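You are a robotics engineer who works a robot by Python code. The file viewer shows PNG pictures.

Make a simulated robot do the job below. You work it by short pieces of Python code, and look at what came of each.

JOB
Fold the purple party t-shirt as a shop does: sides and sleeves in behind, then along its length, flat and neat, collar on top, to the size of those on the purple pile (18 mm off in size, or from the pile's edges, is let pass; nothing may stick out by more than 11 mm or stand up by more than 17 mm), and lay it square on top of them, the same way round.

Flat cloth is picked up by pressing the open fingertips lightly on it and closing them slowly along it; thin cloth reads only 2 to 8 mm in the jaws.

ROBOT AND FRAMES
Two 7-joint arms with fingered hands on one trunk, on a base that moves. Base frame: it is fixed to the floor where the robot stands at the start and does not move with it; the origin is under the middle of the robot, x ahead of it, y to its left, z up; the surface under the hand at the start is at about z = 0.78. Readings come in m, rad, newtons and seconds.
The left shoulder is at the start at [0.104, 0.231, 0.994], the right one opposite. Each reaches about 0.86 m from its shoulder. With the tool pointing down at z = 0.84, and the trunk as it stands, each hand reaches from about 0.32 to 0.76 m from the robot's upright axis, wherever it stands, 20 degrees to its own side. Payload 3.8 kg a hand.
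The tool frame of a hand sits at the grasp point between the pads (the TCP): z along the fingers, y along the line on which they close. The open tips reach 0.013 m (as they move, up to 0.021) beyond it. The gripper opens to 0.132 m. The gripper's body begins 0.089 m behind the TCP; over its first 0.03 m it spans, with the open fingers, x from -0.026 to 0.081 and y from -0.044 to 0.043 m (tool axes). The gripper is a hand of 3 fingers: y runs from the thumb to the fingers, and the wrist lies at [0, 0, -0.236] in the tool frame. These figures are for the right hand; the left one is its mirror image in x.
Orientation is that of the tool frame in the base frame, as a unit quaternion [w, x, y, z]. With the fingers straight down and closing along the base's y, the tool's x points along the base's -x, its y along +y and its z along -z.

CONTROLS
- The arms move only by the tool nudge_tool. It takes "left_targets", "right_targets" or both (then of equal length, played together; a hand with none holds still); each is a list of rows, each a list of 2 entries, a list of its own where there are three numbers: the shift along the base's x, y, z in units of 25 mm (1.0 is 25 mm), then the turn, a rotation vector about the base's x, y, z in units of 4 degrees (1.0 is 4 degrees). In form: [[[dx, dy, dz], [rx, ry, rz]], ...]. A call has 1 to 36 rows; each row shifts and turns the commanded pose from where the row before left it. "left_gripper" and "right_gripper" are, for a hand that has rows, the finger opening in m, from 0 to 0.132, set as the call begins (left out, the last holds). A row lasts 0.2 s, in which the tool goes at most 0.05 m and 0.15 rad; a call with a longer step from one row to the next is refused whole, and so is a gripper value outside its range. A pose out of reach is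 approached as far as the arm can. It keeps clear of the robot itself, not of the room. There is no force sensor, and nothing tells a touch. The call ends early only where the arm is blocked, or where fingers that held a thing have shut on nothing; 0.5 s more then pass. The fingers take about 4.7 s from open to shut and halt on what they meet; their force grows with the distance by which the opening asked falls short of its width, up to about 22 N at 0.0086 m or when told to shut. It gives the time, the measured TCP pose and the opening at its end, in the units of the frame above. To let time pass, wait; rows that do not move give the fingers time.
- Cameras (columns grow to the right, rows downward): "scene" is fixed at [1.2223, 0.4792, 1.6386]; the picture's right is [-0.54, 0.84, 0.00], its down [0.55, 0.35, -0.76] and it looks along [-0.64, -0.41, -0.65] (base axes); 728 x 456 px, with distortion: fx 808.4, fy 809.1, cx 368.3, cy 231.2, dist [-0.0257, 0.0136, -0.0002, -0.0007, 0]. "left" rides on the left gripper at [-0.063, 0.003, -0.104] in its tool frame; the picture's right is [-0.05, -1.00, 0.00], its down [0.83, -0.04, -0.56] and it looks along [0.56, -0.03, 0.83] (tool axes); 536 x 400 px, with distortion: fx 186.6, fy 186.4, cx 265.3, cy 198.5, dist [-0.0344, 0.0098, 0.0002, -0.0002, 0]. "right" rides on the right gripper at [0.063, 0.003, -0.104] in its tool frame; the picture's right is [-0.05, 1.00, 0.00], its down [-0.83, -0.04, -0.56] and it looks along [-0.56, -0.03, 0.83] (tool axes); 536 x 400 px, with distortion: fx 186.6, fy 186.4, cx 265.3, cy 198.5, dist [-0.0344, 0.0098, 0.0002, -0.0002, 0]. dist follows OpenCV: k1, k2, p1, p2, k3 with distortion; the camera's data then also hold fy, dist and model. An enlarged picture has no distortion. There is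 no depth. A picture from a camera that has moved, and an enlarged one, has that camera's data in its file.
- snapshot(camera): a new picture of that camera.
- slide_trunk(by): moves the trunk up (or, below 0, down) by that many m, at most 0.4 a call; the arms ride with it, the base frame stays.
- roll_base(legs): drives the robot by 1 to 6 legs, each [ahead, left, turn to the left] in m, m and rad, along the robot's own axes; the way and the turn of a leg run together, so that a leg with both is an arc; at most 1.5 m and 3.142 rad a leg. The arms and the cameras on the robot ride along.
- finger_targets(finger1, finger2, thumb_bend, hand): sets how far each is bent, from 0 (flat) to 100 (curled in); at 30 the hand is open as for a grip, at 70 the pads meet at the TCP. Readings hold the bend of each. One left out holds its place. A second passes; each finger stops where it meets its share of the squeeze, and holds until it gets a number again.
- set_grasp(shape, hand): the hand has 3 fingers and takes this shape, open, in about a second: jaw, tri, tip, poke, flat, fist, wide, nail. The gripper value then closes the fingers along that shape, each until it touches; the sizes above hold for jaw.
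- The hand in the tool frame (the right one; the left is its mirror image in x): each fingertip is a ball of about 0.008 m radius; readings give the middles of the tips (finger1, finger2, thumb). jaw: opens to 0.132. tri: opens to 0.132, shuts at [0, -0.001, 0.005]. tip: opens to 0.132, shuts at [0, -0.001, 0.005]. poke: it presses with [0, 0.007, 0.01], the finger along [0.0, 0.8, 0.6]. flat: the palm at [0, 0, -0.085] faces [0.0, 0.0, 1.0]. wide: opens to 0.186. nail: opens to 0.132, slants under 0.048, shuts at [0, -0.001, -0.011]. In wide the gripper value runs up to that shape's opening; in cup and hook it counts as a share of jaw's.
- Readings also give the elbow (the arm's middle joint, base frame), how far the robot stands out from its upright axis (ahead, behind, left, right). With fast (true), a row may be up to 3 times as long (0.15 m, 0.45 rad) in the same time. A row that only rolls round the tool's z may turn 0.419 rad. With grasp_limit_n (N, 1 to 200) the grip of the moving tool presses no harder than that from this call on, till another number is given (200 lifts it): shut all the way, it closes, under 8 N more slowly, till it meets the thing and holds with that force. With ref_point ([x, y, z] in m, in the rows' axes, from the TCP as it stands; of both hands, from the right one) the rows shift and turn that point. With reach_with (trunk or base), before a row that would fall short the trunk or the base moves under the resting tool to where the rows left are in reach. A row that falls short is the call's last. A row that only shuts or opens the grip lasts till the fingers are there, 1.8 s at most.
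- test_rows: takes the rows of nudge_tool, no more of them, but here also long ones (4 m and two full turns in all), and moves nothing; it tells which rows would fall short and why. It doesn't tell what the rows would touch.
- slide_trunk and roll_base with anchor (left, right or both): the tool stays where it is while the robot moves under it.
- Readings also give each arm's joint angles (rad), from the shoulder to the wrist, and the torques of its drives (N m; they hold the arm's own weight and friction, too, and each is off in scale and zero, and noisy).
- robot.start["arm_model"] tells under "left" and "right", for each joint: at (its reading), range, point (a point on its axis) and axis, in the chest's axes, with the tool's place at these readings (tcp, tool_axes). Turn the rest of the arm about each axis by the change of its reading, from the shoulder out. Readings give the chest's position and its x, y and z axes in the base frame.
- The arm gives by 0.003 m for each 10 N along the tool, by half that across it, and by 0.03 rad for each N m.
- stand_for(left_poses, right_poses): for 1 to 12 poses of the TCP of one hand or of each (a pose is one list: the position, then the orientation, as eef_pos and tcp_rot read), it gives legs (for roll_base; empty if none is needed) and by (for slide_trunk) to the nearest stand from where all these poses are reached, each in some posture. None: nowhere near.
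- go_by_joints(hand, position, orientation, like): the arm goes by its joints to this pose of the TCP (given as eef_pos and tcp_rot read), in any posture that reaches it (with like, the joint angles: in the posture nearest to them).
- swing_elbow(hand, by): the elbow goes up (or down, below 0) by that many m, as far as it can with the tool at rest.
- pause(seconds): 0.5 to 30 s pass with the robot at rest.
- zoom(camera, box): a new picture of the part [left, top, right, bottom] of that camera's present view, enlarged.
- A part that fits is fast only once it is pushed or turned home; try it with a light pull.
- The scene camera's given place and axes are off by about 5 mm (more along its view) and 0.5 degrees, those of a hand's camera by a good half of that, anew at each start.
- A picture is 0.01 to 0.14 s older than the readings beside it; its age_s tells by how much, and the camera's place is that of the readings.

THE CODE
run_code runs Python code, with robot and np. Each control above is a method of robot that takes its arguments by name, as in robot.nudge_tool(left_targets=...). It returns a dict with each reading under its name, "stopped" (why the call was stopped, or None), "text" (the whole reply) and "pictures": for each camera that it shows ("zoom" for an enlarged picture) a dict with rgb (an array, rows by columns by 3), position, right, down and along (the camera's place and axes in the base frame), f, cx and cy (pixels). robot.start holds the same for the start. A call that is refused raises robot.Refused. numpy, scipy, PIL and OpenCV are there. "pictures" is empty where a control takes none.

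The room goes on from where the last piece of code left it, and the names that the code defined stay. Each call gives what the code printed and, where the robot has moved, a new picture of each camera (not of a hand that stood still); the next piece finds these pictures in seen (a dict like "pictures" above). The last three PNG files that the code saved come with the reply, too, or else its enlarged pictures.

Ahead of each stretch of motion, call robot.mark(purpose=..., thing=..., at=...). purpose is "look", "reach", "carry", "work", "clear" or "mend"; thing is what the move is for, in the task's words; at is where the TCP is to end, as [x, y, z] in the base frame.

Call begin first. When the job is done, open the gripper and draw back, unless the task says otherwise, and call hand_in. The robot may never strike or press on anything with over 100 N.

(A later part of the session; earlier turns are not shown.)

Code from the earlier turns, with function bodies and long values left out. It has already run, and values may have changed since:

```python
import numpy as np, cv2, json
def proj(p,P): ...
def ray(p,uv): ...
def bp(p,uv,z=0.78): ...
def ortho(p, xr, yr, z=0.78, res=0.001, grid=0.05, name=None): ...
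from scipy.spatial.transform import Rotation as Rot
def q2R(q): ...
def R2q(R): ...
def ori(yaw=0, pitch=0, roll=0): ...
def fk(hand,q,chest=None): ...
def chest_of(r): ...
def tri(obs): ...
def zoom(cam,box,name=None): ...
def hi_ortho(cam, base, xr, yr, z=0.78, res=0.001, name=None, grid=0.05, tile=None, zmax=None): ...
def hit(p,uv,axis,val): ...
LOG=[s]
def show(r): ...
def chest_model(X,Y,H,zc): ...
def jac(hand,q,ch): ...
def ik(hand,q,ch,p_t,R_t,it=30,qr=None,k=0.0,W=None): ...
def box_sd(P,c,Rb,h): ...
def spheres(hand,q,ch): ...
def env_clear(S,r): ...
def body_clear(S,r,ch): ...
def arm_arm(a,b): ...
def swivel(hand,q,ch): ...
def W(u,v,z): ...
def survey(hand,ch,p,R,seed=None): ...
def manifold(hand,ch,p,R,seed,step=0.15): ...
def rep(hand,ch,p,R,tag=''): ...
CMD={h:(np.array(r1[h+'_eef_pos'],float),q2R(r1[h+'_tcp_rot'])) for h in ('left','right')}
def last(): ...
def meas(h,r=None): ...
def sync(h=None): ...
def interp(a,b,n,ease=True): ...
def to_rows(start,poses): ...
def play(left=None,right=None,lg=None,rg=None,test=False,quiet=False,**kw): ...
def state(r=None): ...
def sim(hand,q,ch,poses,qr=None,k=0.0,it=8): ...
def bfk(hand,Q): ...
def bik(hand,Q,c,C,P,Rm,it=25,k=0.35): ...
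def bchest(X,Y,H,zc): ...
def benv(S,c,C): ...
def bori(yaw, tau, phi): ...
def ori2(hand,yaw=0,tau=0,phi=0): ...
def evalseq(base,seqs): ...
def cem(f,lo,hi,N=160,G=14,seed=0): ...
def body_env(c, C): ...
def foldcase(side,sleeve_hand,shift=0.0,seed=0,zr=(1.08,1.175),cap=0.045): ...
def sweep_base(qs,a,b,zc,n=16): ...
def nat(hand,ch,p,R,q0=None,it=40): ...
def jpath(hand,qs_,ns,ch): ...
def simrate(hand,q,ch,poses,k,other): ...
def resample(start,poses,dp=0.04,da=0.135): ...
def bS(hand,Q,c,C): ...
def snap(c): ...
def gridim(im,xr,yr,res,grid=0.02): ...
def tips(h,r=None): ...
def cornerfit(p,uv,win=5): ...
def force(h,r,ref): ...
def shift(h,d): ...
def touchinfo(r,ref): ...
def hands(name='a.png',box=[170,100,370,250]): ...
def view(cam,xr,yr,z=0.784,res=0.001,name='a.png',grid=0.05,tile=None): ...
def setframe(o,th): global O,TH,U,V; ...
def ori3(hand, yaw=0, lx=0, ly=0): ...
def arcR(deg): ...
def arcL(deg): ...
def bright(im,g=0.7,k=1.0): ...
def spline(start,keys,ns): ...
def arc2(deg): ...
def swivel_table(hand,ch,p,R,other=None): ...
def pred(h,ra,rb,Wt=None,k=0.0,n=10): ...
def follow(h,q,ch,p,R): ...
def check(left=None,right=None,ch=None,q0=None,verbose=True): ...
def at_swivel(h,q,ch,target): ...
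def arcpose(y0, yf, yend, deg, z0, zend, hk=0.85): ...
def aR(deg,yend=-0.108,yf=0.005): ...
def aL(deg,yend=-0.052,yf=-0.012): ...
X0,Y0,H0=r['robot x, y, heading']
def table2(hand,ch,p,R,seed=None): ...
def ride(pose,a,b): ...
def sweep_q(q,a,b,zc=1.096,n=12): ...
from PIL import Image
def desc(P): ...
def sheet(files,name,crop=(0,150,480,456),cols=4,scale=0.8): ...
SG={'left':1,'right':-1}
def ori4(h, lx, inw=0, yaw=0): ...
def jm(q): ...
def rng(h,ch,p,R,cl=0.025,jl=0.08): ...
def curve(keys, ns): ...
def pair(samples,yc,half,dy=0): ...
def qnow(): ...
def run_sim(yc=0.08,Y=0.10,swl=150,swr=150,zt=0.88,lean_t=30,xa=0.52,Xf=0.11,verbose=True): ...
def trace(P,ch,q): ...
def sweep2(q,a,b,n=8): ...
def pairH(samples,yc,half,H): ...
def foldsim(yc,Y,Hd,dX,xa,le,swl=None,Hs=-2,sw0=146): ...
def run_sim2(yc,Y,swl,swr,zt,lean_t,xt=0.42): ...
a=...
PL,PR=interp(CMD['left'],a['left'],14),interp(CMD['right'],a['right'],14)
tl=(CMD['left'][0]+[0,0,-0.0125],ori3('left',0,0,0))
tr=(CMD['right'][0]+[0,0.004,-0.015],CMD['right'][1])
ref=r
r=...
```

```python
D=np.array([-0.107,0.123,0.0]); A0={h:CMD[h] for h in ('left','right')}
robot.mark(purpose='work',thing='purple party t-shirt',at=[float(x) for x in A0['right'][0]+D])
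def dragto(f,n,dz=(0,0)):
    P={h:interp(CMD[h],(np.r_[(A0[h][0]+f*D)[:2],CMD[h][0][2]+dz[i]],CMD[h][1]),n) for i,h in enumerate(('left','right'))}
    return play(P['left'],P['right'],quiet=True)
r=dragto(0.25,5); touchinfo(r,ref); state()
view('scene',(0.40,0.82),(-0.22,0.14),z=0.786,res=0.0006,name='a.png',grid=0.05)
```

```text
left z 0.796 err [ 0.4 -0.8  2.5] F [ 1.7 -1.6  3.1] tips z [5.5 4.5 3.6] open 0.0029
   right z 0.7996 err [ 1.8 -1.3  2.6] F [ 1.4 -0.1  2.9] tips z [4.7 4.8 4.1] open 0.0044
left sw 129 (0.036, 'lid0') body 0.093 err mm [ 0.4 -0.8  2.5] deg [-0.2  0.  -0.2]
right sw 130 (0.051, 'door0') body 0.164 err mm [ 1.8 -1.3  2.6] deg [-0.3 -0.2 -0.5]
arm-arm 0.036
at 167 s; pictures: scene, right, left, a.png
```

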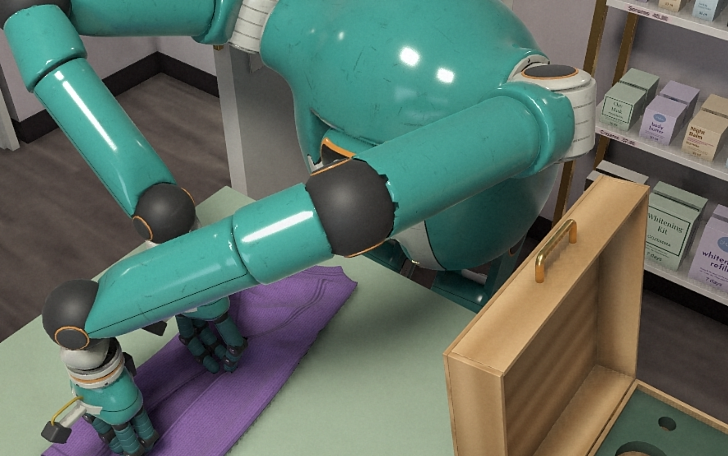

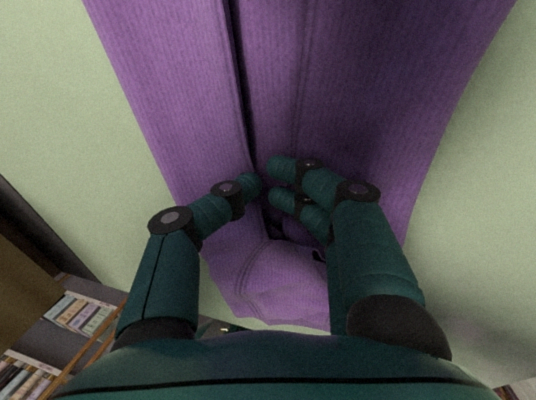

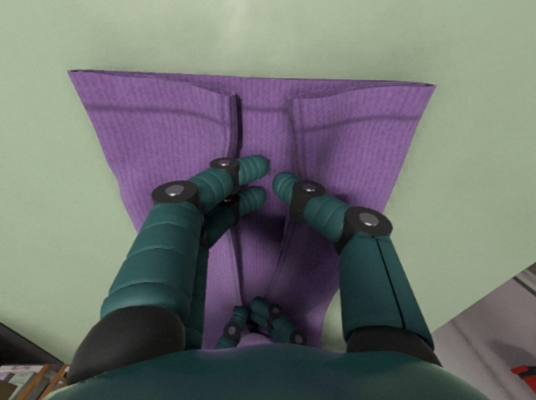

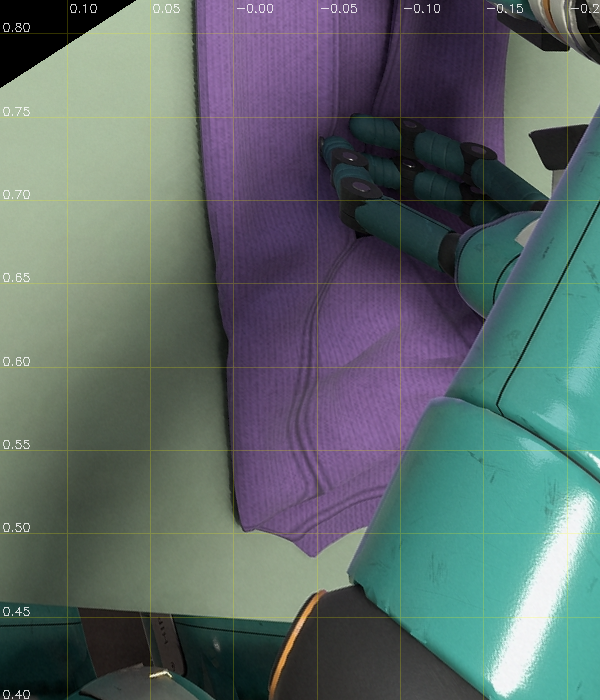

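```python
zoom('scene',[120,200,400,456],'a.png')
zoom('right',[170,170,380,345],'b.png')
view('right',(0.42,0.92),(-0.22,0.10),z=0.788,res=0.0006,name='c.png',grid=0.05)
```

```text
at 167 s; pictures: a.png, b.png, c.png
```

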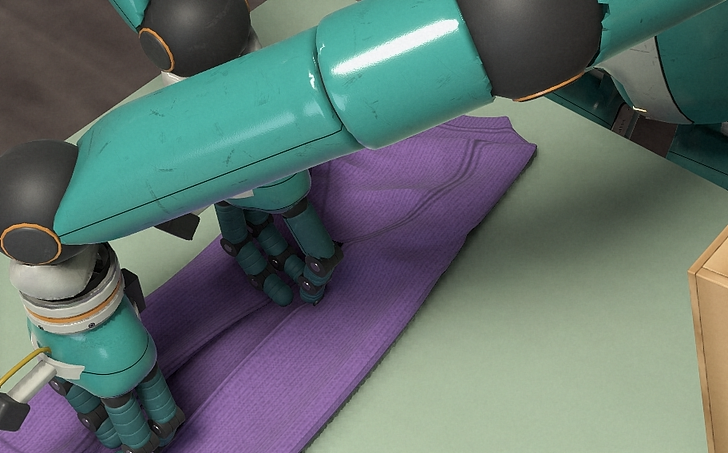

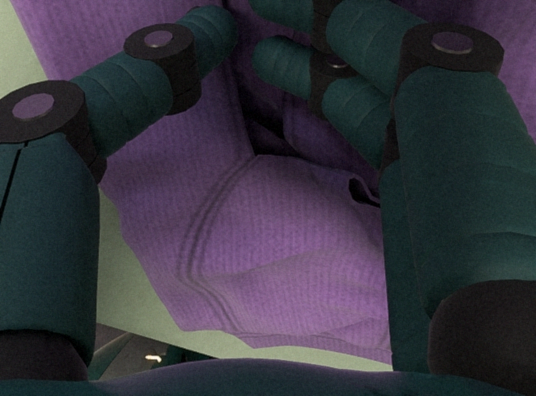

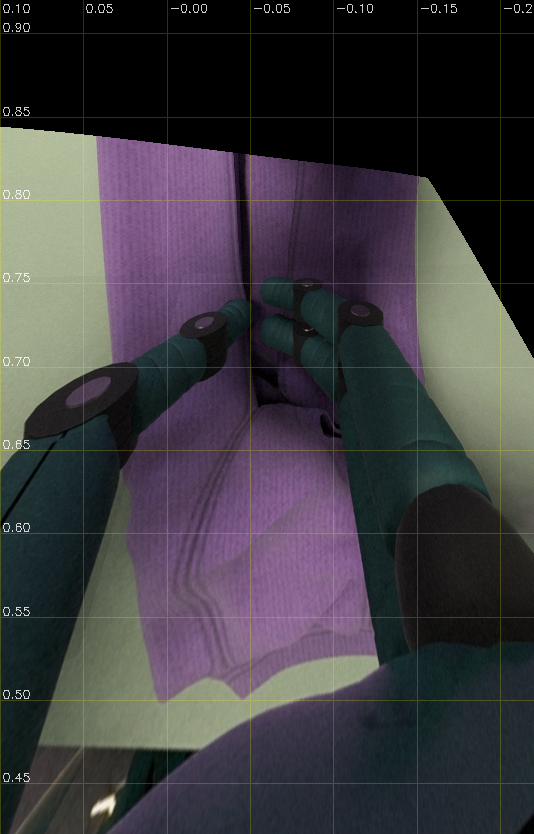

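```python
q0_=qnow(); ch=chest_of(last()); Sa=(X0,Y0,H0)
up={h:interp(CMD[h],(CMD[h][0]+[0,0,0.06],CMD[h][1]),3) for h in CMD}
q1=check(up['left'],up['right'])
for Sb in [(0.23,0.01,H0),(0.21,0.015,H0),(0.19,0.02,H0)]:
    print('==',Sb); sweep_q(q1,Sa,Sb); chb=chest_model(*Sb,1.096)
    st={h:ride(up[h][-1],Sa,Sb) for h in up}
    for lxr in (-15,0):
        a={'left':(np.array([0.85,-0.075,0.797]),ori3('left',0,18,0)),'right':(np.array([0.555,-0.105,0.80]),ori3('right',-9,lxr,0))}
        q=check(interp(st['left'],a['left'],8),interp(st['right'],a['right'],8),chb,q1)
        b={'left':(np.array([0.765,-0.005,0.797]),ori3('left',-4,10,0)),'right':(np.array([0.47,0.03,0.80]),ori3('right',-5,lxr,0))}
        q=check(interp(a['left'],b['left'],8),interp(a['right'],b['right'],8),chb,q)
```

```text
clear {'left': (0.036, 'lid0@0'), 'right': (0.051, 'door0@0')} arm-arm (0.037, 0) body (0.095, 0) ikerr {'left': 0.0, 'right': 0.0} step [0.024 0.   ] 
  q end [ 2.26  0.36 -1.95  0.99 -0.97  1.22 -0.62] 129 [ 2.4   0.92 -2.03  2.08 -1.27  0.71 -0.18] 127
== (0.23, 0.01, -0.026)
  roll: left (0.037, 'lid0') right (0.024, 'lever0')
clear {'left': (0.047, 'lid2@0'), 'right': (0.023, 'lever0@5')} arm-arm (0.043, 0) body (0.082, 7) ikerr {'left': 0.0, 'right': 0.0} step [0.02  0.064] 
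  q end [ 2.27  0.26 -2.12  1.07 -1.22  0.88 -0.34] 139 [ 2.35  0.88 -2.15  2.17 -1.17  0.85 -0.06] 131
clear {'left': (0.044, 'lid2@7'), 'right': (0.023, 'lever0@0')} arm-arm (0.068, 0) body (0.047, 7) ikerr {'left': 0.0, 'right': 0.0} step [0.025 0.024] 
  q end [ 2.37  0.5  -2.16  1.57 -1.26  0.8  -0.25] 140 [ 2.41  0.44 -1.97  2.14 -1.15  0.74  0.31] 131
clear {'left': (0.047, 'lid2@0'), 'right': (0.024, 'lever0@0')} arm-arm (0.045, 0) body (0.082, 7) ikerr {'left': 0.0, 'right': 0.0} step [0.02  0.048] 
  q end [ 2.27  0.26 -2.12  1.07 -1.22  0.88 -0.34] 139 [ 2.48  0.82 -2.25  2.38 -1.65  0.72  0.45] 137
clear {'left': (0.044, 'lid2@7'), 'right': (0.025, 'lever0@0')} arm-arm (0.112, 7) body (-0.006, 7) ikerr {'left': 0.0, 'right': 0.0} step [0.025 0.024] 
  q end [ 2.37  0.5  -2.16  1.57 -1.26  0.8  -0.25] 140 [ 2.5   0.35 -1.94  2.28 -1.58  0.79  0.83] 133
== (0.21, 0.015, -0.026)
  roll: left (0.037, 'lid0') right (0.023, 'lever0')
clear {'left': (0.05, 'lid3@0'), 'right': (0.025, 'lever0@5')} arm-arm (0.043, 0) body (0.076, 7) ikerr {'left': 0.0, 'right': 0.0} step [0.019 0.064] 
  q end [ 2.22  0.22 -2.09  0.92 -1.19  0.93 -0.44] 137 [ 2.33  0.89 -2.14  2.11 -1.14  0.89 -0.14] 130
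clear {'left': (0.043, 'lid3@7'), 'right': (0.025, 'lever0@0')} arm-arm (0.062, 0) body (0.065, 7) ikerr {'left': 0.0, 'right': 0.0} step [0.025 0.024] 
  q end [ 2.34  0.48 -2.14  1.47 -1.22  0.83 -0.33] 138 [ 2.4   0.47 -1.98  2.1  -1.13  0.77  0.23] 130
clear {'left': (0.05, 'lid3@0'), 'right': (0.026, 'lever0@0')} arm-arm (0.045, 0) body (0.076, 7) ikerr {'left': 0.0, 'right': 0.0} step [0.019 0.048] 
  q end [ 2.22  0.22 -2.09  0.92 -1.19  0.93 -0.44] 137 [ 2.47  0.85 -2.25  2.32 -1.59  0.73  0.34] 136
clear {'left': (0.043, 'lid3@7'), 'right': (0.027, 'lever0@0')} arm-arm (0.108, 0) body (0.014, 7) ikerr {'left': 0.0, 'right': 0.0} step [0.025 0.024] 
  q end [ 2.34  0.48 -2.14  1.47 -1.22  0.83 -0.33] 138 [ 2.49  0.39 -1.97  2.26 -1.55  0.78  0.74] 134
== (0.19, 0.02, -0.026)
  roll: left (0.037, 'lid0') right (0.022, 'lever0')
clear {'left': (0.05, 'lid3@0'), 'right': (0.028, 'lever0@3')} arm-arm (0.043, 0) body (0.067, 7) ikerr {'left': 0.0, 'right': 0.0} step [0.018 0.064] 
  q end [ 2.16  0.15 -2.06  0.72 -1.16  0.98 -0.57] 135 [ 2.32  0.9  -2.13  2.04 -1.11  0.92 -0.21] 130
clear {'left': (0.041, 'lid3@7'), 'right': (0.028, 'lever0@0')} arm-arm (0.054, 0) body (0.073, 0) ikerr {'left': 0.0, 'right': 0.0} step [0.025 0.024] 
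  q end [ 2.3   0.46 -2.12  1.36 -1.19  0.87 -0.41] 137 [ 2.38  0.51 -1.99  2.06 -1.1   0.8   0.15] 130
clear {'left': (0.05, 'lid3@0'), 'right': (0.029, 'lever0@0')} arm-arm (0.045, 0) body (0.067, 7) ikerr {'left': 0.0, 'right': 0.0} step [0.018 0.048] 
  q end [ 2.16  0.15 -2.06  0.72 -1.16  0.98 -0.57] 135 [ 2.45  0.87 -2.25  2.26 -1.53  0.74  0.23] 136
clear {'left': (0.041, 'lid3@7'), 'right': (0.03, 'lever0@0')} arm-arm (0.097, 0) body (0.034, 7) ikerr {'left': 0.0, 'right': 0.0} step [0.025 0.024] 
  q end [ 2.3   0.46 -2.12  1.36 -1.19  0.87 -0.41] 137 [ 2.48  0.43 -2.    2.23 -1.52  0.77  0.64] 134
at 167 s; pictures: none, as the robot has not moved
```

```python
def leg_to(S):
    x,y,h=last()['robot x, y, heading']; d=Rot.from_euler('z',-h).apply([S[0]-x,S[1]-y,0]); dh=S[2]-h
    # an arc: way and turn run together
    d=Rot.from_euler('z',-dh/2).apply(d)*((dh/2)/np.sin(dh/2) if abs(dh)>1e-6 else 1)
    return [float(d[0]),float(d[1]),float(dh)]
robot.mark(purpose='mend',thing='purple party t-shirt',at=[0.555,-0.105,0.80])
up={h:[(CMD[h][0]+[0,0,z_],CMD[h][1]) for z_ in (0.025,0.055,0.075)] for h in CMD}
up['right']=[(p_,R_) for (p_,_),(_,R_) in zip(up['right'],interp(CMD['right'],(CMD['right'][0],ori3('right',0,0,0)),3))]
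r=play(up['left'],up['right'],rg=0.127,quiet=True)
lg_=leg_to((0.19,0.025,H0)); print(lg_)
r=robot.roll_base(legs=[lg_]); show(r); sync(); state()
view('scene',(0.40,1.0),(-0.22,0.14),z=0.786,res=0.0007,name='a.png',grid=0.05)
view('right',(0.40,0.80),(-0.22,0.14),z=0.788,res=0.0006,name='b.png',grid=0.05)
```

```text
[-0.13243069069859173, 0.04177130786908541, 0.0]
stopped None t 170.0
left [0.7757, -0.034, 0.8702] [0.0, 0.003, 1.0, 0.0] open 0.0023 bend [69.0, 69.0, 69.0] elbow [0.5888, 0.1861, 1.1839]
   q [2.283, 0.377, -1.929, 0.99, -0.969, 1.251, -0.627] tau [16.61, 3.58, 4.08, -4.04, -0.1, -0.18, 0.08]
right [0.6051, -0.0137, 0.8731] [0.001, 1.0, -0.003, 0.001] open 0.1281 bend [32.0, 31.0, 31.0] elbow [0.5459, -0.256, 1.2739]
   q [2.512, 0.747, -2.021, 1.981, -1.162, 0.946, -0.124] tau [14.33, 4.06, 4.49, -1.4, -0.1, -0.03, -0.01]
robot x, y, heading [0.1946, 0.0232, -0.028]; stands out [0.67, 0.28, 0.3, 0.34]; chest position [0.2293, 0.0248, 1.0961]; chest axes [[0.9109, -0.0235, -0.412], [0.0257, 0.9997, -0.0002], [0.4118, -0.0104, 0.9112]]; trunk travel left (down, up) [-0.396, 0.086]; 
left sw 129 (0.045, 'lid3') body 0.099 err mm [0. 0. 0.] deg [0. 0. 0.]
right sw 132 (0.035, 'lever0') body 0.146 err mm [0. 0. 0.] deg [0. 0. 0.]
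arm-arm 0.033
at 170 s; pictures: scene, right, left, a.png, b.png
```

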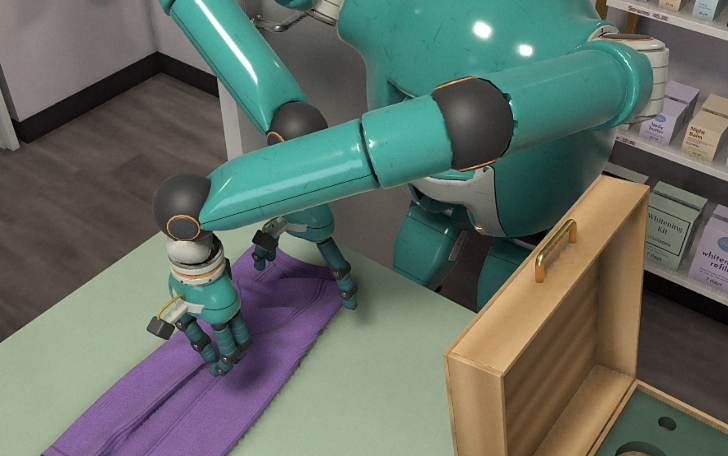

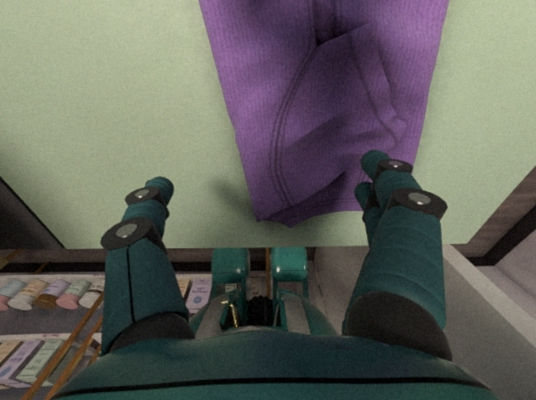

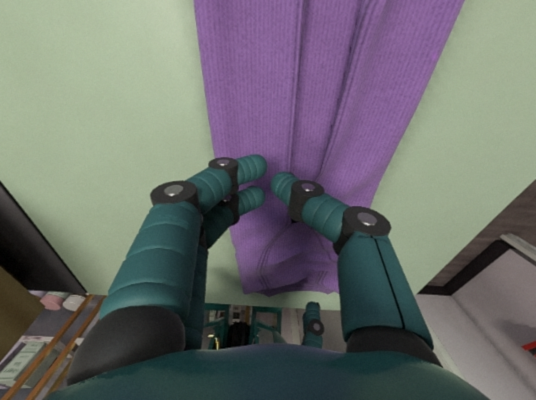

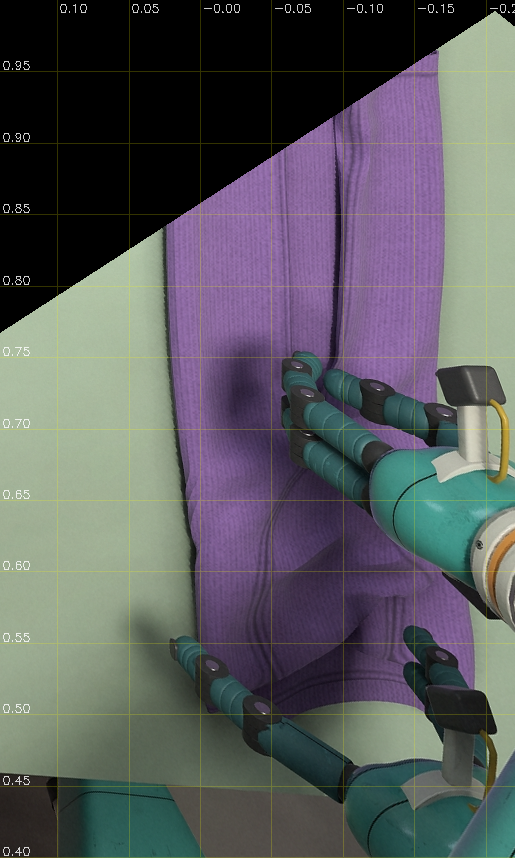

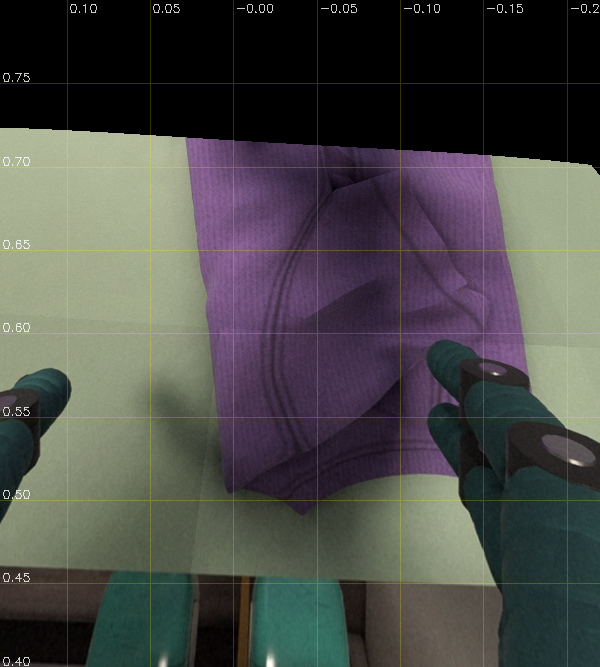

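```python
zoom('scene',[200,225,370,355],'a.png')
zoom('right',[230,0,480,240],'b.png')
view('left',(0.45,0.95),(-0.22,0.10),z=0.786,res=0.0006,name='c.png',grid=0.05)
```

```text
at 170 s; pictures: a.png, b.png, c.png
```

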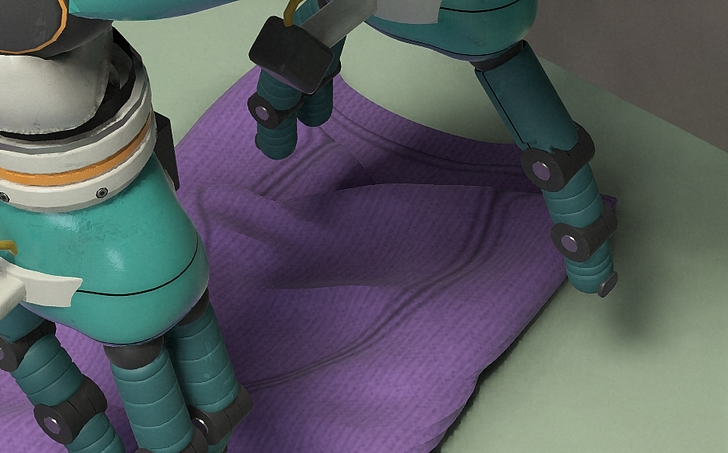

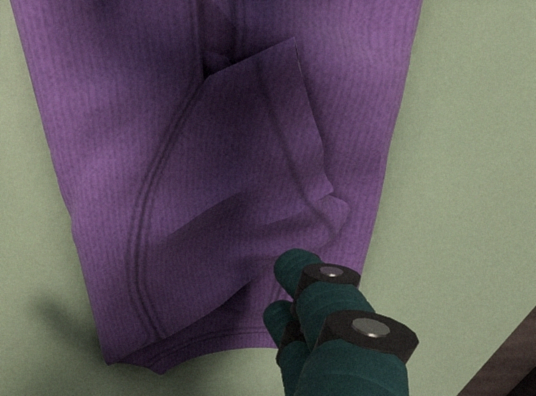

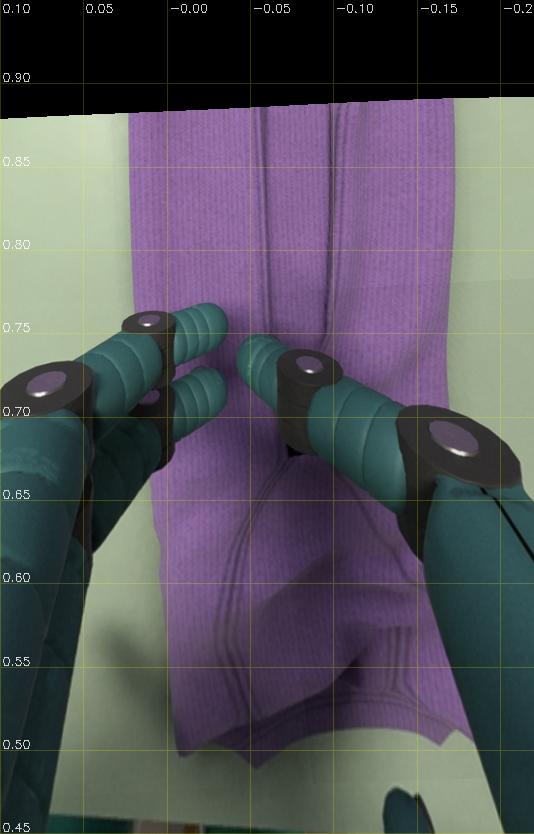

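```python
a={'left':(np.array([0.85,-0.079,0.806]),ori3('left',0,15,0)),'right':(np.array([0.562,-0.0825,0.809]),ori3('right',9,0,-0.4))}
P={}
for h in a:
    via=(a[h][0]+[0,0,0.028],a[h][1])
    P[h]=interp(CMD[h],via,5)+interp(via,a[h],2)
q=check(P['left'],P['right'])
r=play(P['left'],P['right'],quiet=True); ref=r; touchinfo(r,ref)
for h in ('left','right'): print(h,tips(h).round(4))
r=play([shift('left',[0,0,-0.004]),shift('left',[0,0,-0.007])],[shift('right',[0,0,-0.005]),shift('right',[0,0,-0.009])],quiet=True); touchinfo(r,ref)
for h in ('left','right'): print(h,tips(h).round(4))
```

```text
clear {'left': (0.048, 'lid3@0'), 'right': (0.034, 'lever0@5')} arm-arm (0.041, 0) body (0.056, 6) ikerr {'left': 0.0, 'right': 0.0} step [0.023 0.065] 
  q end [ 2.13  0.09 -2.01  0.54 -1.11  1.09 -0.68] 131 [ 2.44  0.85 -2.18  2.23 -1.48  0.79 -0.09] 134
   left z 0.8047 err [ 0.   0.3 -1.3] F [-0. -0. -0.] tips z [6.2 4.5 4.6] open 0.0023
   right z 0.8087 err [ 0.2  0.  -0.3] F [-0. -0. -0.] tips z [4.5 5.5 4.3] open 0.1281
left [[ 0.8632 -0.0705  0.8018]
 [ 0.8399 -0.0697  0.7974]
 [ 0.8514 -0.0882  0.8003]]
right [[ 0.5849 -0.1506  0.8044]
 [ 0.5614 -0.1554  0.8035]
 [ 0.5514 -0.0096  0.8041]]
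   left z 0.7985 err [-0.1  0.2 -0.5] F [-0.2  0.2  0.8] tips z [6.2 4.5 4.6] open 0.0021
   right z 0.8001 err [ 0.  -0.1  0.1] F [-0.7 -0.2  1.2] tips z [4.5 5.5 4.3] open 0.1281
left [[ 0.8631 -0.0706  0.7956]
 [ 0.8398 -0.0698  0.7912]
 [ 0.8513 -0.0883  0.7941]]
right [[ 0.5847 -0.1507  0.7958]
 [ 0.5612 -0.1555  0.7949]
 [ 0.5512 -0.0097  0.7955]]
at 173 s; pictures: scene, right, left
```

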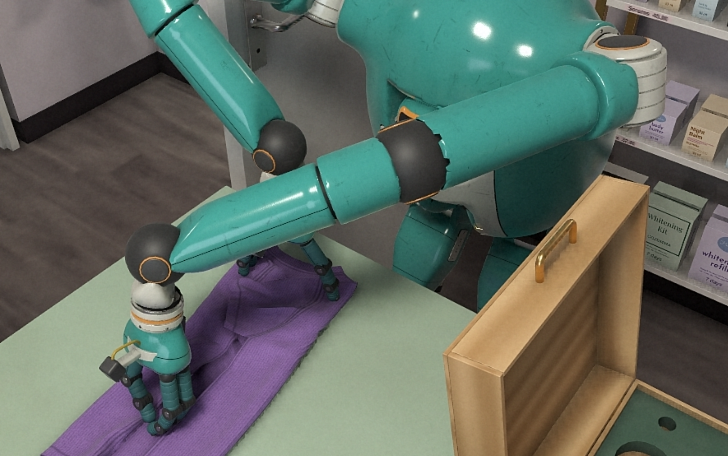

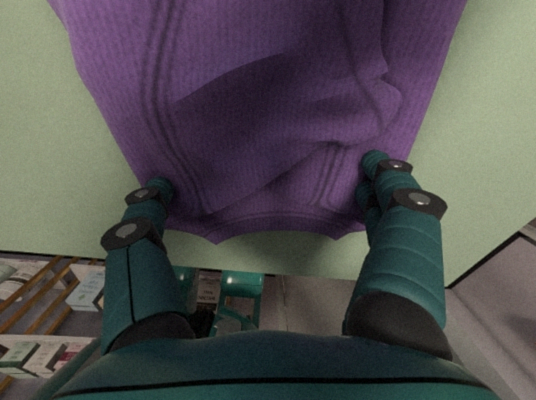

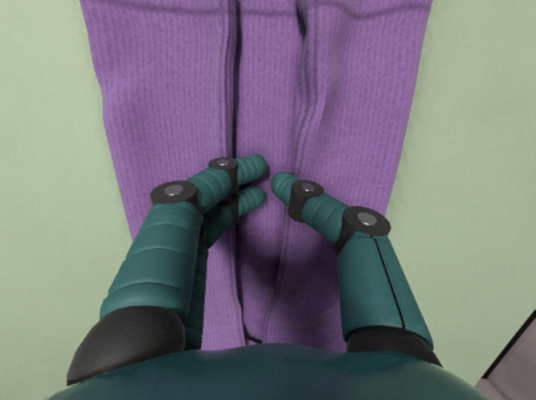

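```python
r=play([shift('left',[0,0,-0.0035])],[shift('right',[0,0,-0.0045])],quiet=True); touchinfo(r,ref)
Z_before=zoom('right',[90,60,450,290])
tr=(np.array([0.549,-0.060,CMD['right'][0][2]]),ori3('right',-1,0,-0.4))
r=play(None,interp(CMD['right'],tr,6),rg=0.132,quiet=True); touchinfo(r,ref)
Z_after=zoom('right',[90,60,450,290])
Image.fromarray(bright(np.hstack([Z_before['rgb'],Z_after['rgb']]),0.7)).save('a.png')
view('scene',(0.40,1.0),(-0.22,0.14),z=0.786,res=0.0007,name='b.png',grid=0.05)
```

```text
left z 0.7972 err [-0.2  1.1  1.7] F [0.3 0.8 4. ] tips z [6.2 4.5 4.6] open 0.0023
   right z 0.7977 err [0.  0.6 2.2] F [ 1.  -0.1  4.5] tips z [5.1 5.5 4.3] open 0.1273
   left z 0.7975 err [-0.1  0.4  2. ] F [0.5 0.3 4.2] tips z [6.2 6.  4.6] open 0.0019
   right z 0.7975 err [0.7 0.1 2. ] F [ 1.1 -0.8  4.6] tips z [5.2 5.  4.6] open 0.1315
at 175 s; pictures: scene, right, a.png, b.png
```

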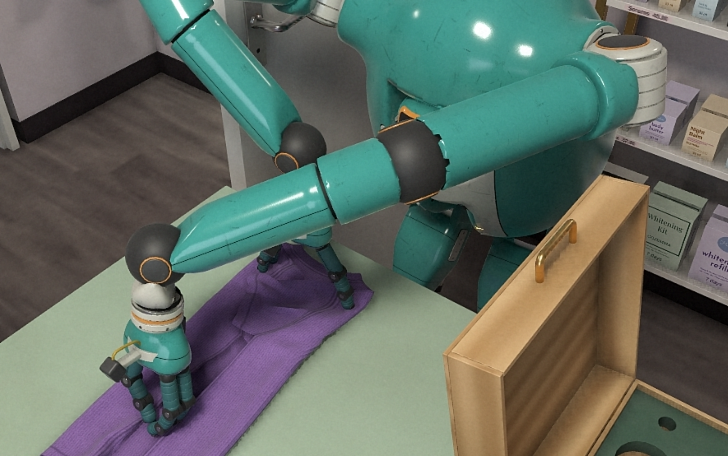

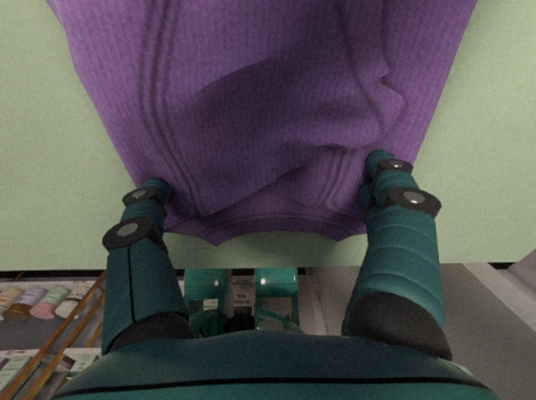

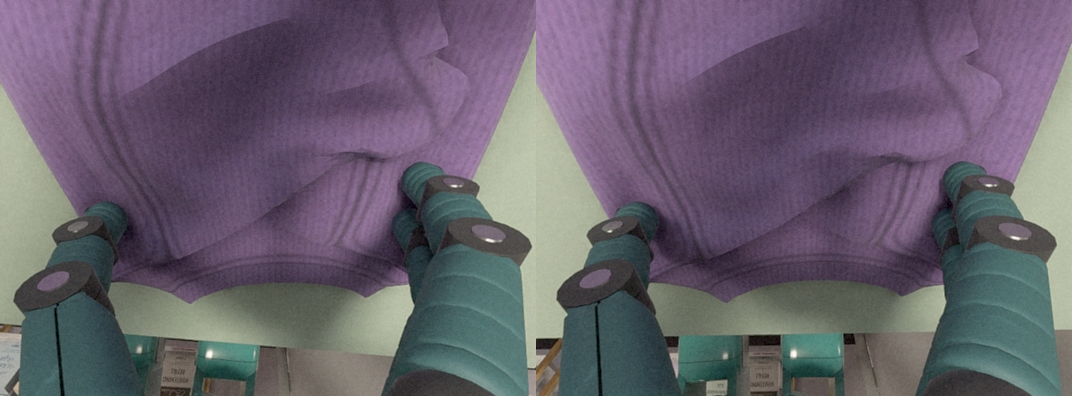

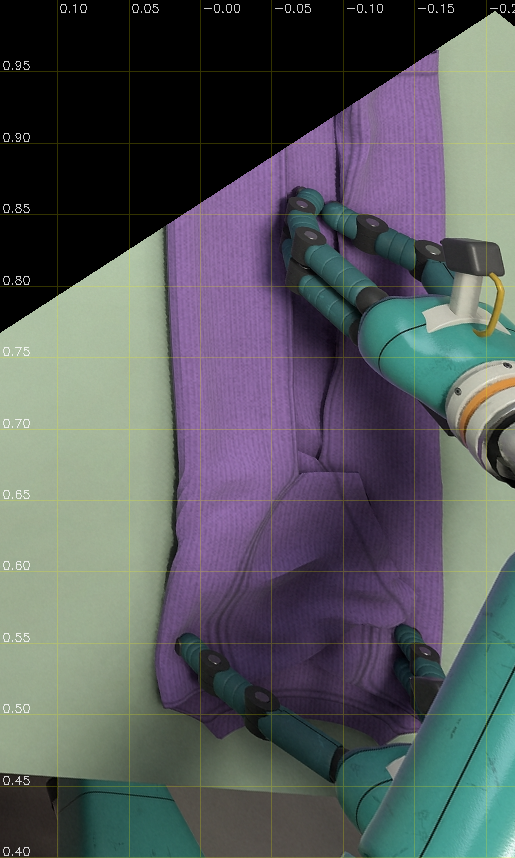

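```python
robot.mark(purpose='work',thing='purple party t-shirt',at=[0.472,0.038,0.797])
zl,zr=CMD['left'][0][2],CMD['right'][0][2]
tl=(np.array([0.803,-0.004,zl+0.0005]),ori3('left',-3,15,0)); tr=(np.array([0.498,0.036,zr+0.0005]),ori3('right',-4,0,-0.4))
PL,PR=interp(CMD['left'],tl,10),interp(CMD['right'],tr,10); q=check(PL,PR)
r=play(PL,PR,quiet=True); touchinfo(r,ref)
view('scene',(0.38,1.0),(-0.17,0.19),z=0.786,res=0.0007,name='b.png',grid=0.05)
```

```text
clear {'left': (0.035, 'lid3@9'), 'right': (0.033, 'lever0@0')} arm-arm (0.065, 0) body (0.061, 0) ikerr {'left': 0.0, 'right': 0.0} step [0.013 0.006] 
  q end [ 2.27  0.42 -2.11  1.26 -1.26  0.86 -0.39] 137 [ 2.45  0.46 -2.    2.15 -1.47  0.8   0.51] 133
   left z 0.7982 err [ 0.3 -1.2  2.2] F [ 2.9 -1.8  4. ] tips z [6.2 4.8 4.6] open 0.0023
   right z 0.7978 err [ 0.8 -0.3  1.8] F [ 1.3 -0.4  0.7] tips z [6.9 5.9 4.6] open 0.1319
at 178 s; pictures: scene, right, left, b.png
```

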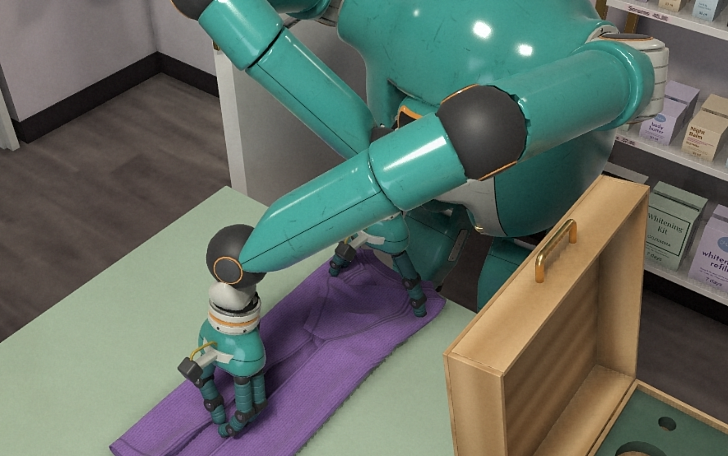

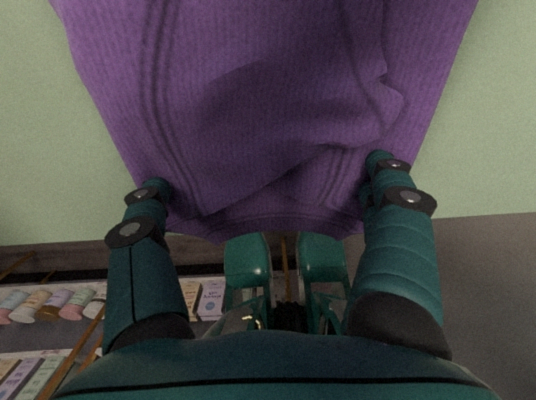

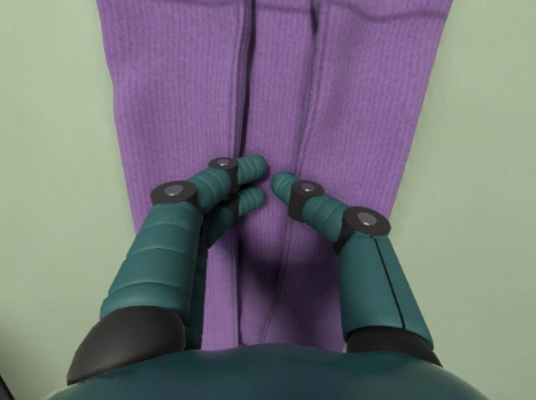

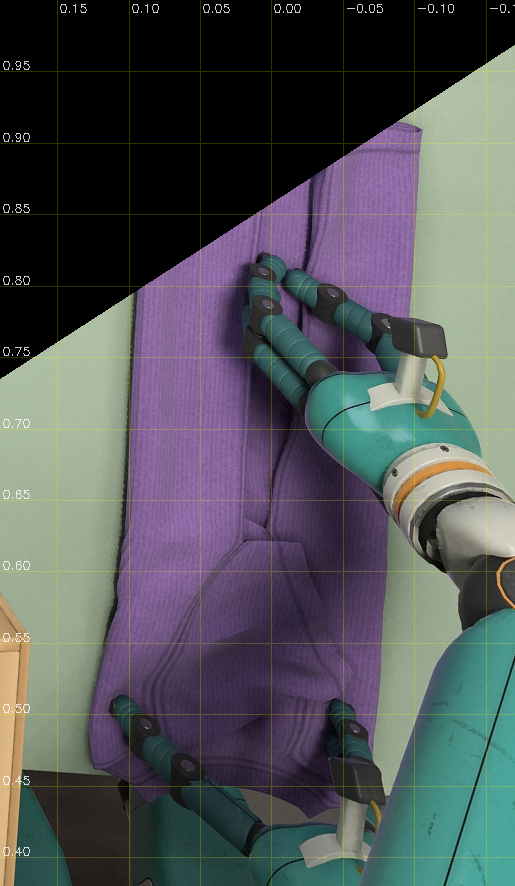

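```python
tl=(np.array([0.776,-0.002,CMD['left'][0][2]+0.0005]),CMD['left'][1]); tr=(np.array([0.471,0.035,CMD['right'][0][2]]),ori3('right',-4,-1,-0.4))
PL,PR=interp(CMD['left'],tl,4),interp(CMD['right'],tr,4); q=check(PL,PR)
r=play(PL,PR,quiet=True); touchinfo(r,ref)
view('scene',(0.36,0.95),(-0.17,0.19),z=0.786,res=0.0007,name='b.png',grid=0.05)
zoom('scene',[300,220,470,340],'a.png')
```

```text
clear {'left': (0.038, 'lid3@0'), 'right': (0.034, 'lever0@0')} arm-arm (0.1, 0) body (0.038, 3) ikerr {'left': 0.0, 'right': 0.0} step [0.008 0.005] 
  q end [ 2.33  0.44 -2.16  1.4  -1.29  0.8  -0.28] 140 [ 2.45  0.43 -1.99  2.21 -1.51  0.79  0.6 ] 133
   left z 0.7987 err [0.7 0.3 2.2] F [ 0.9 -0.3  6.2] tips z [6.2 4.7 4.6] open 0.0029
   right z 0.7976 err [1.  0.9 1.6] F [2.3 0.4 2.5] tips z [6.9 5.5 3.9] open 0.1321
at 179 s; pictures: scene, right, left, b.png, a.png
```

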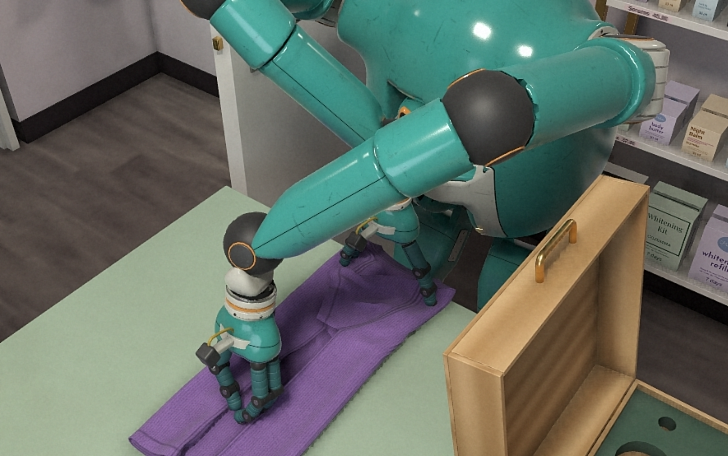

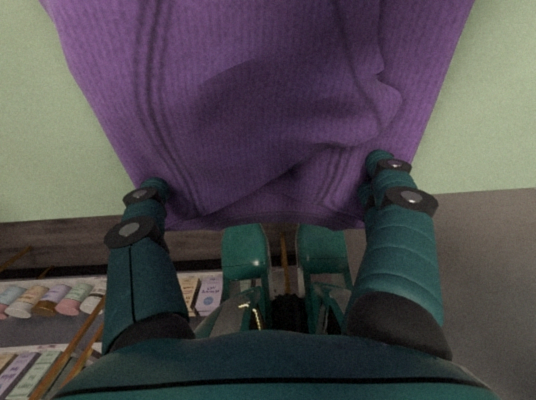

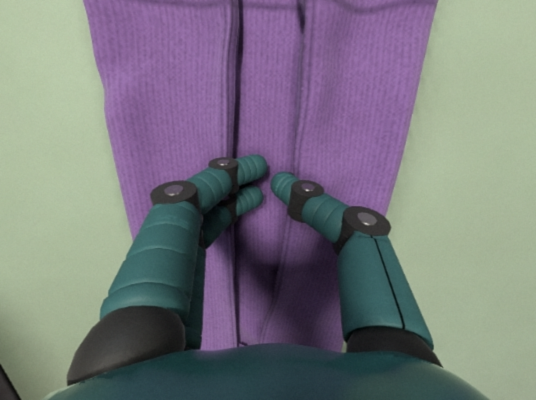

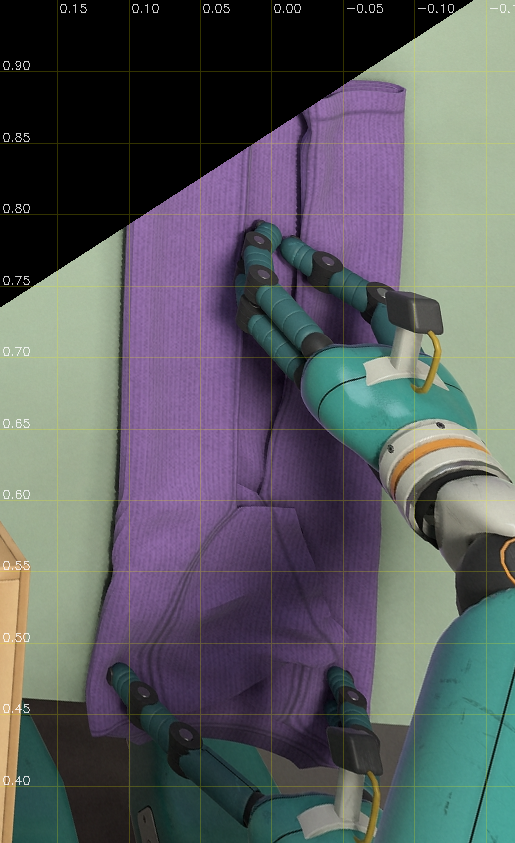

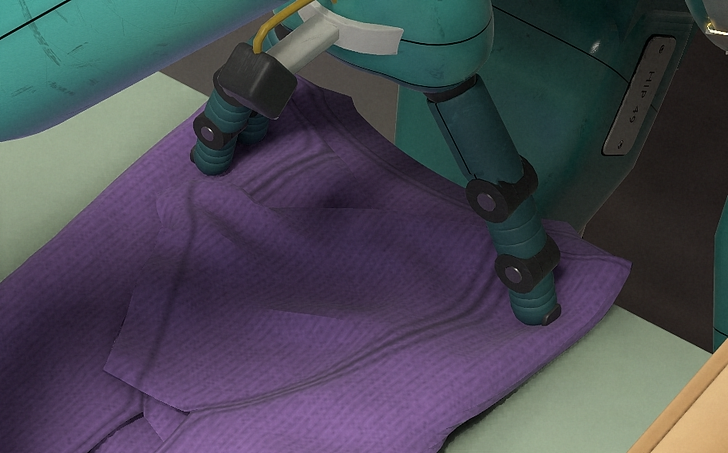

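```python
for yc,Y,Hd in [(0.033,0.05,0),(0.033,0.06,0),(0.033,0.06,-2),(0.033,0.07,-3)]:
    for swl in (None,160): print(yc,Y,Hd,swl,foldsim(yc,Y,Hd,0.11,0.49,-10,swl,Hs=-4.5))
HS=np.radians(-4.5); YC=0.033; HALF=0.0705
def SF(h,s,z,lean,dy=0.0):
    # strip frame: s along the strip from the table edge at the grips' middle
    return ride((np.array([s,SG[h]*HALF+dy,z]),ori4(h,lean)),(0,0,0),(0.452,YC,HS))
Sa=tuple(last()['robot x, y, heading']); Sb=(0.005,0.055,np.radians(-1)); chb=chest_model(*Sb,1.096)
for xt,zt,lt in [(-0.03,0.86,35),(-0.02,0.87,30)]:
    c={h:ride(SF(h,xt,zt,lt),Sb,Sa) for h in SG}
    P={}
    for h in SG:
        u=(CMD[h][0]+[0.002,0,0.035],CMD[h][1]); P[h]=interp(CMD[h],u,2)+interp(u,c[h],14)
    q=check(P['left'],P['right']); sweep_q(q,Sa,Sb)
    G={h:[SF(h,*s) for s in curve([(xt,zt,lt),(-0.06,0.78,46),(-0.015,0.765,48),(0.0,0.795,48)],[5,3,3])] for h in SG}
    q=check(G['left'],G['right'],chb,q)
```

```text
0.033 0.05 0 None L (0.022, 'lid5') R (0.041, 'lever0') body 0.044 ik 0.0000 xe 0.705 sw 139 139 j4 0.88
0.033 0.05 0 160 L (0.052, 'lid5') R (0.041, 'lever0') body 0.044 ik 0.0000 xe 0.705 sw 161 139 j4 0.87
0.033 0.06 0 None L (0.016, 'lid5') R (0.046, 'door6') body 0.047 ik 0.0000 xe 0.705 sw 137 139 j4 0.84
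0.033 0.06 0 160 L (0.047, 'lid5') R (0.046, 'door6') body 0.047 ik 0.0000 xe 0.705 sw 161 139 j4 0.84
0.033 0.06 -2 None L (0.017, 'lid5') R (0.046, 'lever0') body 0.047 ik 0.0000 xe 0.705 sw 138 138 j4 0.92
0.033 0.06 -2 160 L (0.051, 'lid5') R (0.046, 'lever0') body 0.047 ik 0.0000 xe 0.705 sw 162 138 j4 0.92
0.033 0.07 -3 None L (0.013, 'lid5') R (0.053, 'door6') body 0.048 ik 0.0000 xe 0.705 sw 138 139 j4 0.93
0.033 0.07 -3 160 L (0.048, 'lid5') R (0.053, 'door6') body 0.048 ik 0.0000 xe 0.705 sw 162 139 j4 0.92
clear {'left': (0.043, 'lid3@0'), 'right': (0.033, 'lever0@14')} arm-arm (0.039, 11) body (0.037, 0) ikerr {'left': 0.0, 'right': 0.0} step [0.018 0.15 ] 
  q end [ 2.57  0.65 -2.16  2.42 -2.22  1.08  2.44] 139 [ 2.44  0.76 -2.06  2.48 -2.19  1.27  2.44] 130
  roll: left (0.07, 'lid3') right (0.032, 'lever0')
clear {'left': (0.048, 'table16@8'), 'right': (0.051, 'table16@8')} arm-arm (0.049, 0) body (-0.0, 3) ikerr {'left': 0.0, 'right': 0.0} step [0.021 0.047] 
  q end [ 2.35  0.43 -2.31  2.33 -2.59  1.36  2.73] 142 [ 2.26  0.5  -2.24  2.37 -2.54  1.49  2.72] 135
clear {'left': (0.043, 'lid3@0'), 'right': (0.034, 'lever0@0')} arm-arm (0.039, 11) body (0.037, 0) ikerr {'left': 0.0, 'right': 0.0} step [0.018 0.148] 
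  q end [ 2.7   0.65 -2.25  2.35 -2.06  0.85  2.32] 146 [ 2.53  0.82 -2.09  2.42 -2.05  1.11  2.3 ] 133
  roll: left (0.088, 'lid2') right (0.033, 'lever0')
clear {'left': (0.048, 'table16@8'), 'right': (0.051, 'table16@8')} arm-arm (0.049, 0) body (0.0, 4) ikerr {'left': 0.0, 'right': 0.0} step [0.025 0.07 ] 
  q end [ 2.41  0.37 -2.36  2.33 -2.58  1.31  2.81] 148 [ 2.3   0.47 -2.28  2.36 -2.53  1.46  2.76] 138
at 179 s; pictures: none, as the robot has not moved
```

```python
Sb=(0.003,0.055,np.radians(-1)); xt,zt,lt=-0.01,0.87,28
robot.mark(purpose='reach',thing='purple party t-shirt',at=[0.452,0.033,0.795])
c={h:ride(SF(h,xt,zt,lt),Sb,Sa) for h in SG}; P={}
for h in SG:
    u=(CMD[h][0]+[0.002,0,0.04],CMD[h][1]); P[h]=interp(CMD[h],u,2,ease=False)+interp(u,c[h],15)
q=check(P['left'],P['right']); sweep_q(q,Sa,Sb)
r=play(P['left'],P['right'],lg=0.075,rg=0.075); state()
q=qnow(); sweep_q(q,Sa,Sb)
w=sweep2(q,Sa,Sb,12); print(w)
if not r['stopped'] and min(w['left'][0],w['right'][0])>0.02:
    r=robot.roll_base(legs=[leg_to(Sb)]); show(r); sync(); state()
```

```text
clear {'left': (0.044, 'lid3@0'), 'right': (0.034, 'lever0@0')} arm-arm (0.039, 12) body (0.037, 0) ikerr {'left': 0.0, 'right': 0.0} step [0.02  0.138] 
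  q end [ 2.74  0.63 -2.31  2.29 -1.99  0.75  2.24] 149 [ 2.55  0.83 -2.12  2.36 -1.99  1.03  2.22] 134
  roll: left (0.093, 'lid2') right (0.034, 'lever0')
stopped None t 183.2
left [0.6394, 0.0682, 0.8691] [0.163, -0.656, 0.715, -0.179] open 0.0745 bend [48.0, 47.0, 48.0] elbow [0.556, 0.2989, 1.2781]
   q [2.525, 0.777, -2.087, 2.299, -1.998, 0.988, 2.112] tau [12.59, 1.67, 4.29, -1.95, -0.21, 0.41, 0.04]
right [0.6274, -0.0728, 0.8695] [0.163, -0.654, 0.717, -0.178] open 0.0756 bend [47.0, 47.0, 47.0] elbow [0.537, -0.2849, 1.278]
   q [2.522, 0.838, -2.103, 2.361, -1.997, 1.052, 2.21] tau [13.25, 2.82, 3.99, -1.22, -0.27, 0.38, -0.08]
robot x, y, heading [0.1943, 0.0234, -0.028]; stands out [0.5, 0.28, 0.36, 0.38]; chest position [0.2298, 0.025, 1.0968]; chest axes [[0.9111, -0.0235, -0.4115], [0.0257, 0.9997, -0.0001], [0.4113, -0.0105, 0.9114]]; trunk travel left (down, up) [-0.396, 0.086]; 
left sw 134 (0.06, 'lid3') body 0.094 err mm [ 0.   0.4 -0.9] deg [-0.1 -0.   0.2]
right sw 133 (0.036, 'lever0') body 0.091 err mm [ 0.6 -0.1 -0.5] deg [ 0.1  0.1 -0.1]
arm-arm 0.049
  roll: left (0.058, 'lid3') right (0.033, 'lever0')
{'left': (0.058, 'lid3'), 'right': (0.033, 'lever0')}
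stopped None t 185.1
left [0.4444, 0.1037, 0.8697] [0.164, -0.659, 0.712, -0.179] open 0.0745 bend [48.0, 47.0, 48.0] elbow [0.359, 0.3331, 1.2791]
   q [2.525, 0.777, -2.087, 2.299, -1.997, 0.988, 2.11] tau [11.95, 2.09, 4.19, -2.16, -0.36, 0.33, 0.06]
right [0.434, -0.0372, 0.8698] [0.165, -0.659, 0.713, -0.177] open 0.0756 bend [47.0, 47.0, 47.0] elbow [0.347, -0.2501, 1.2778]
   q [2.522, 0.838, -2.103, 2.361, -1.997, 1.052, 2.21] tau [13.2, 3.17, 4.13, -0.55, -0.36, 0.4, 0.05]
robot x, y, heading [0.0008, 0.0556, -0.015]; stands out [0.5, 0.28, 0.36, 0.38]; chest position [0.035, 0.0558, 1.097]; chest axes [[0.9117, -0.0126, -0.4108], [0.0137, 0.9999, -0.0001], [0.4107, -0.0055, 0.9117]]; trunk travel left (down, up) [-0.396, 0.085]; 
left sw 134 (0.121, 'lid9') body 0.094 err mm [0. 0. 0.] deg [0. 0. 0.]
right sw 133 (0.06, 'door6') body 0.091 err mm [0. 0. 0.] deg [0. 0. 0.]
arm-arm 0.049
at 185 s; pictures: scene, right, left
```

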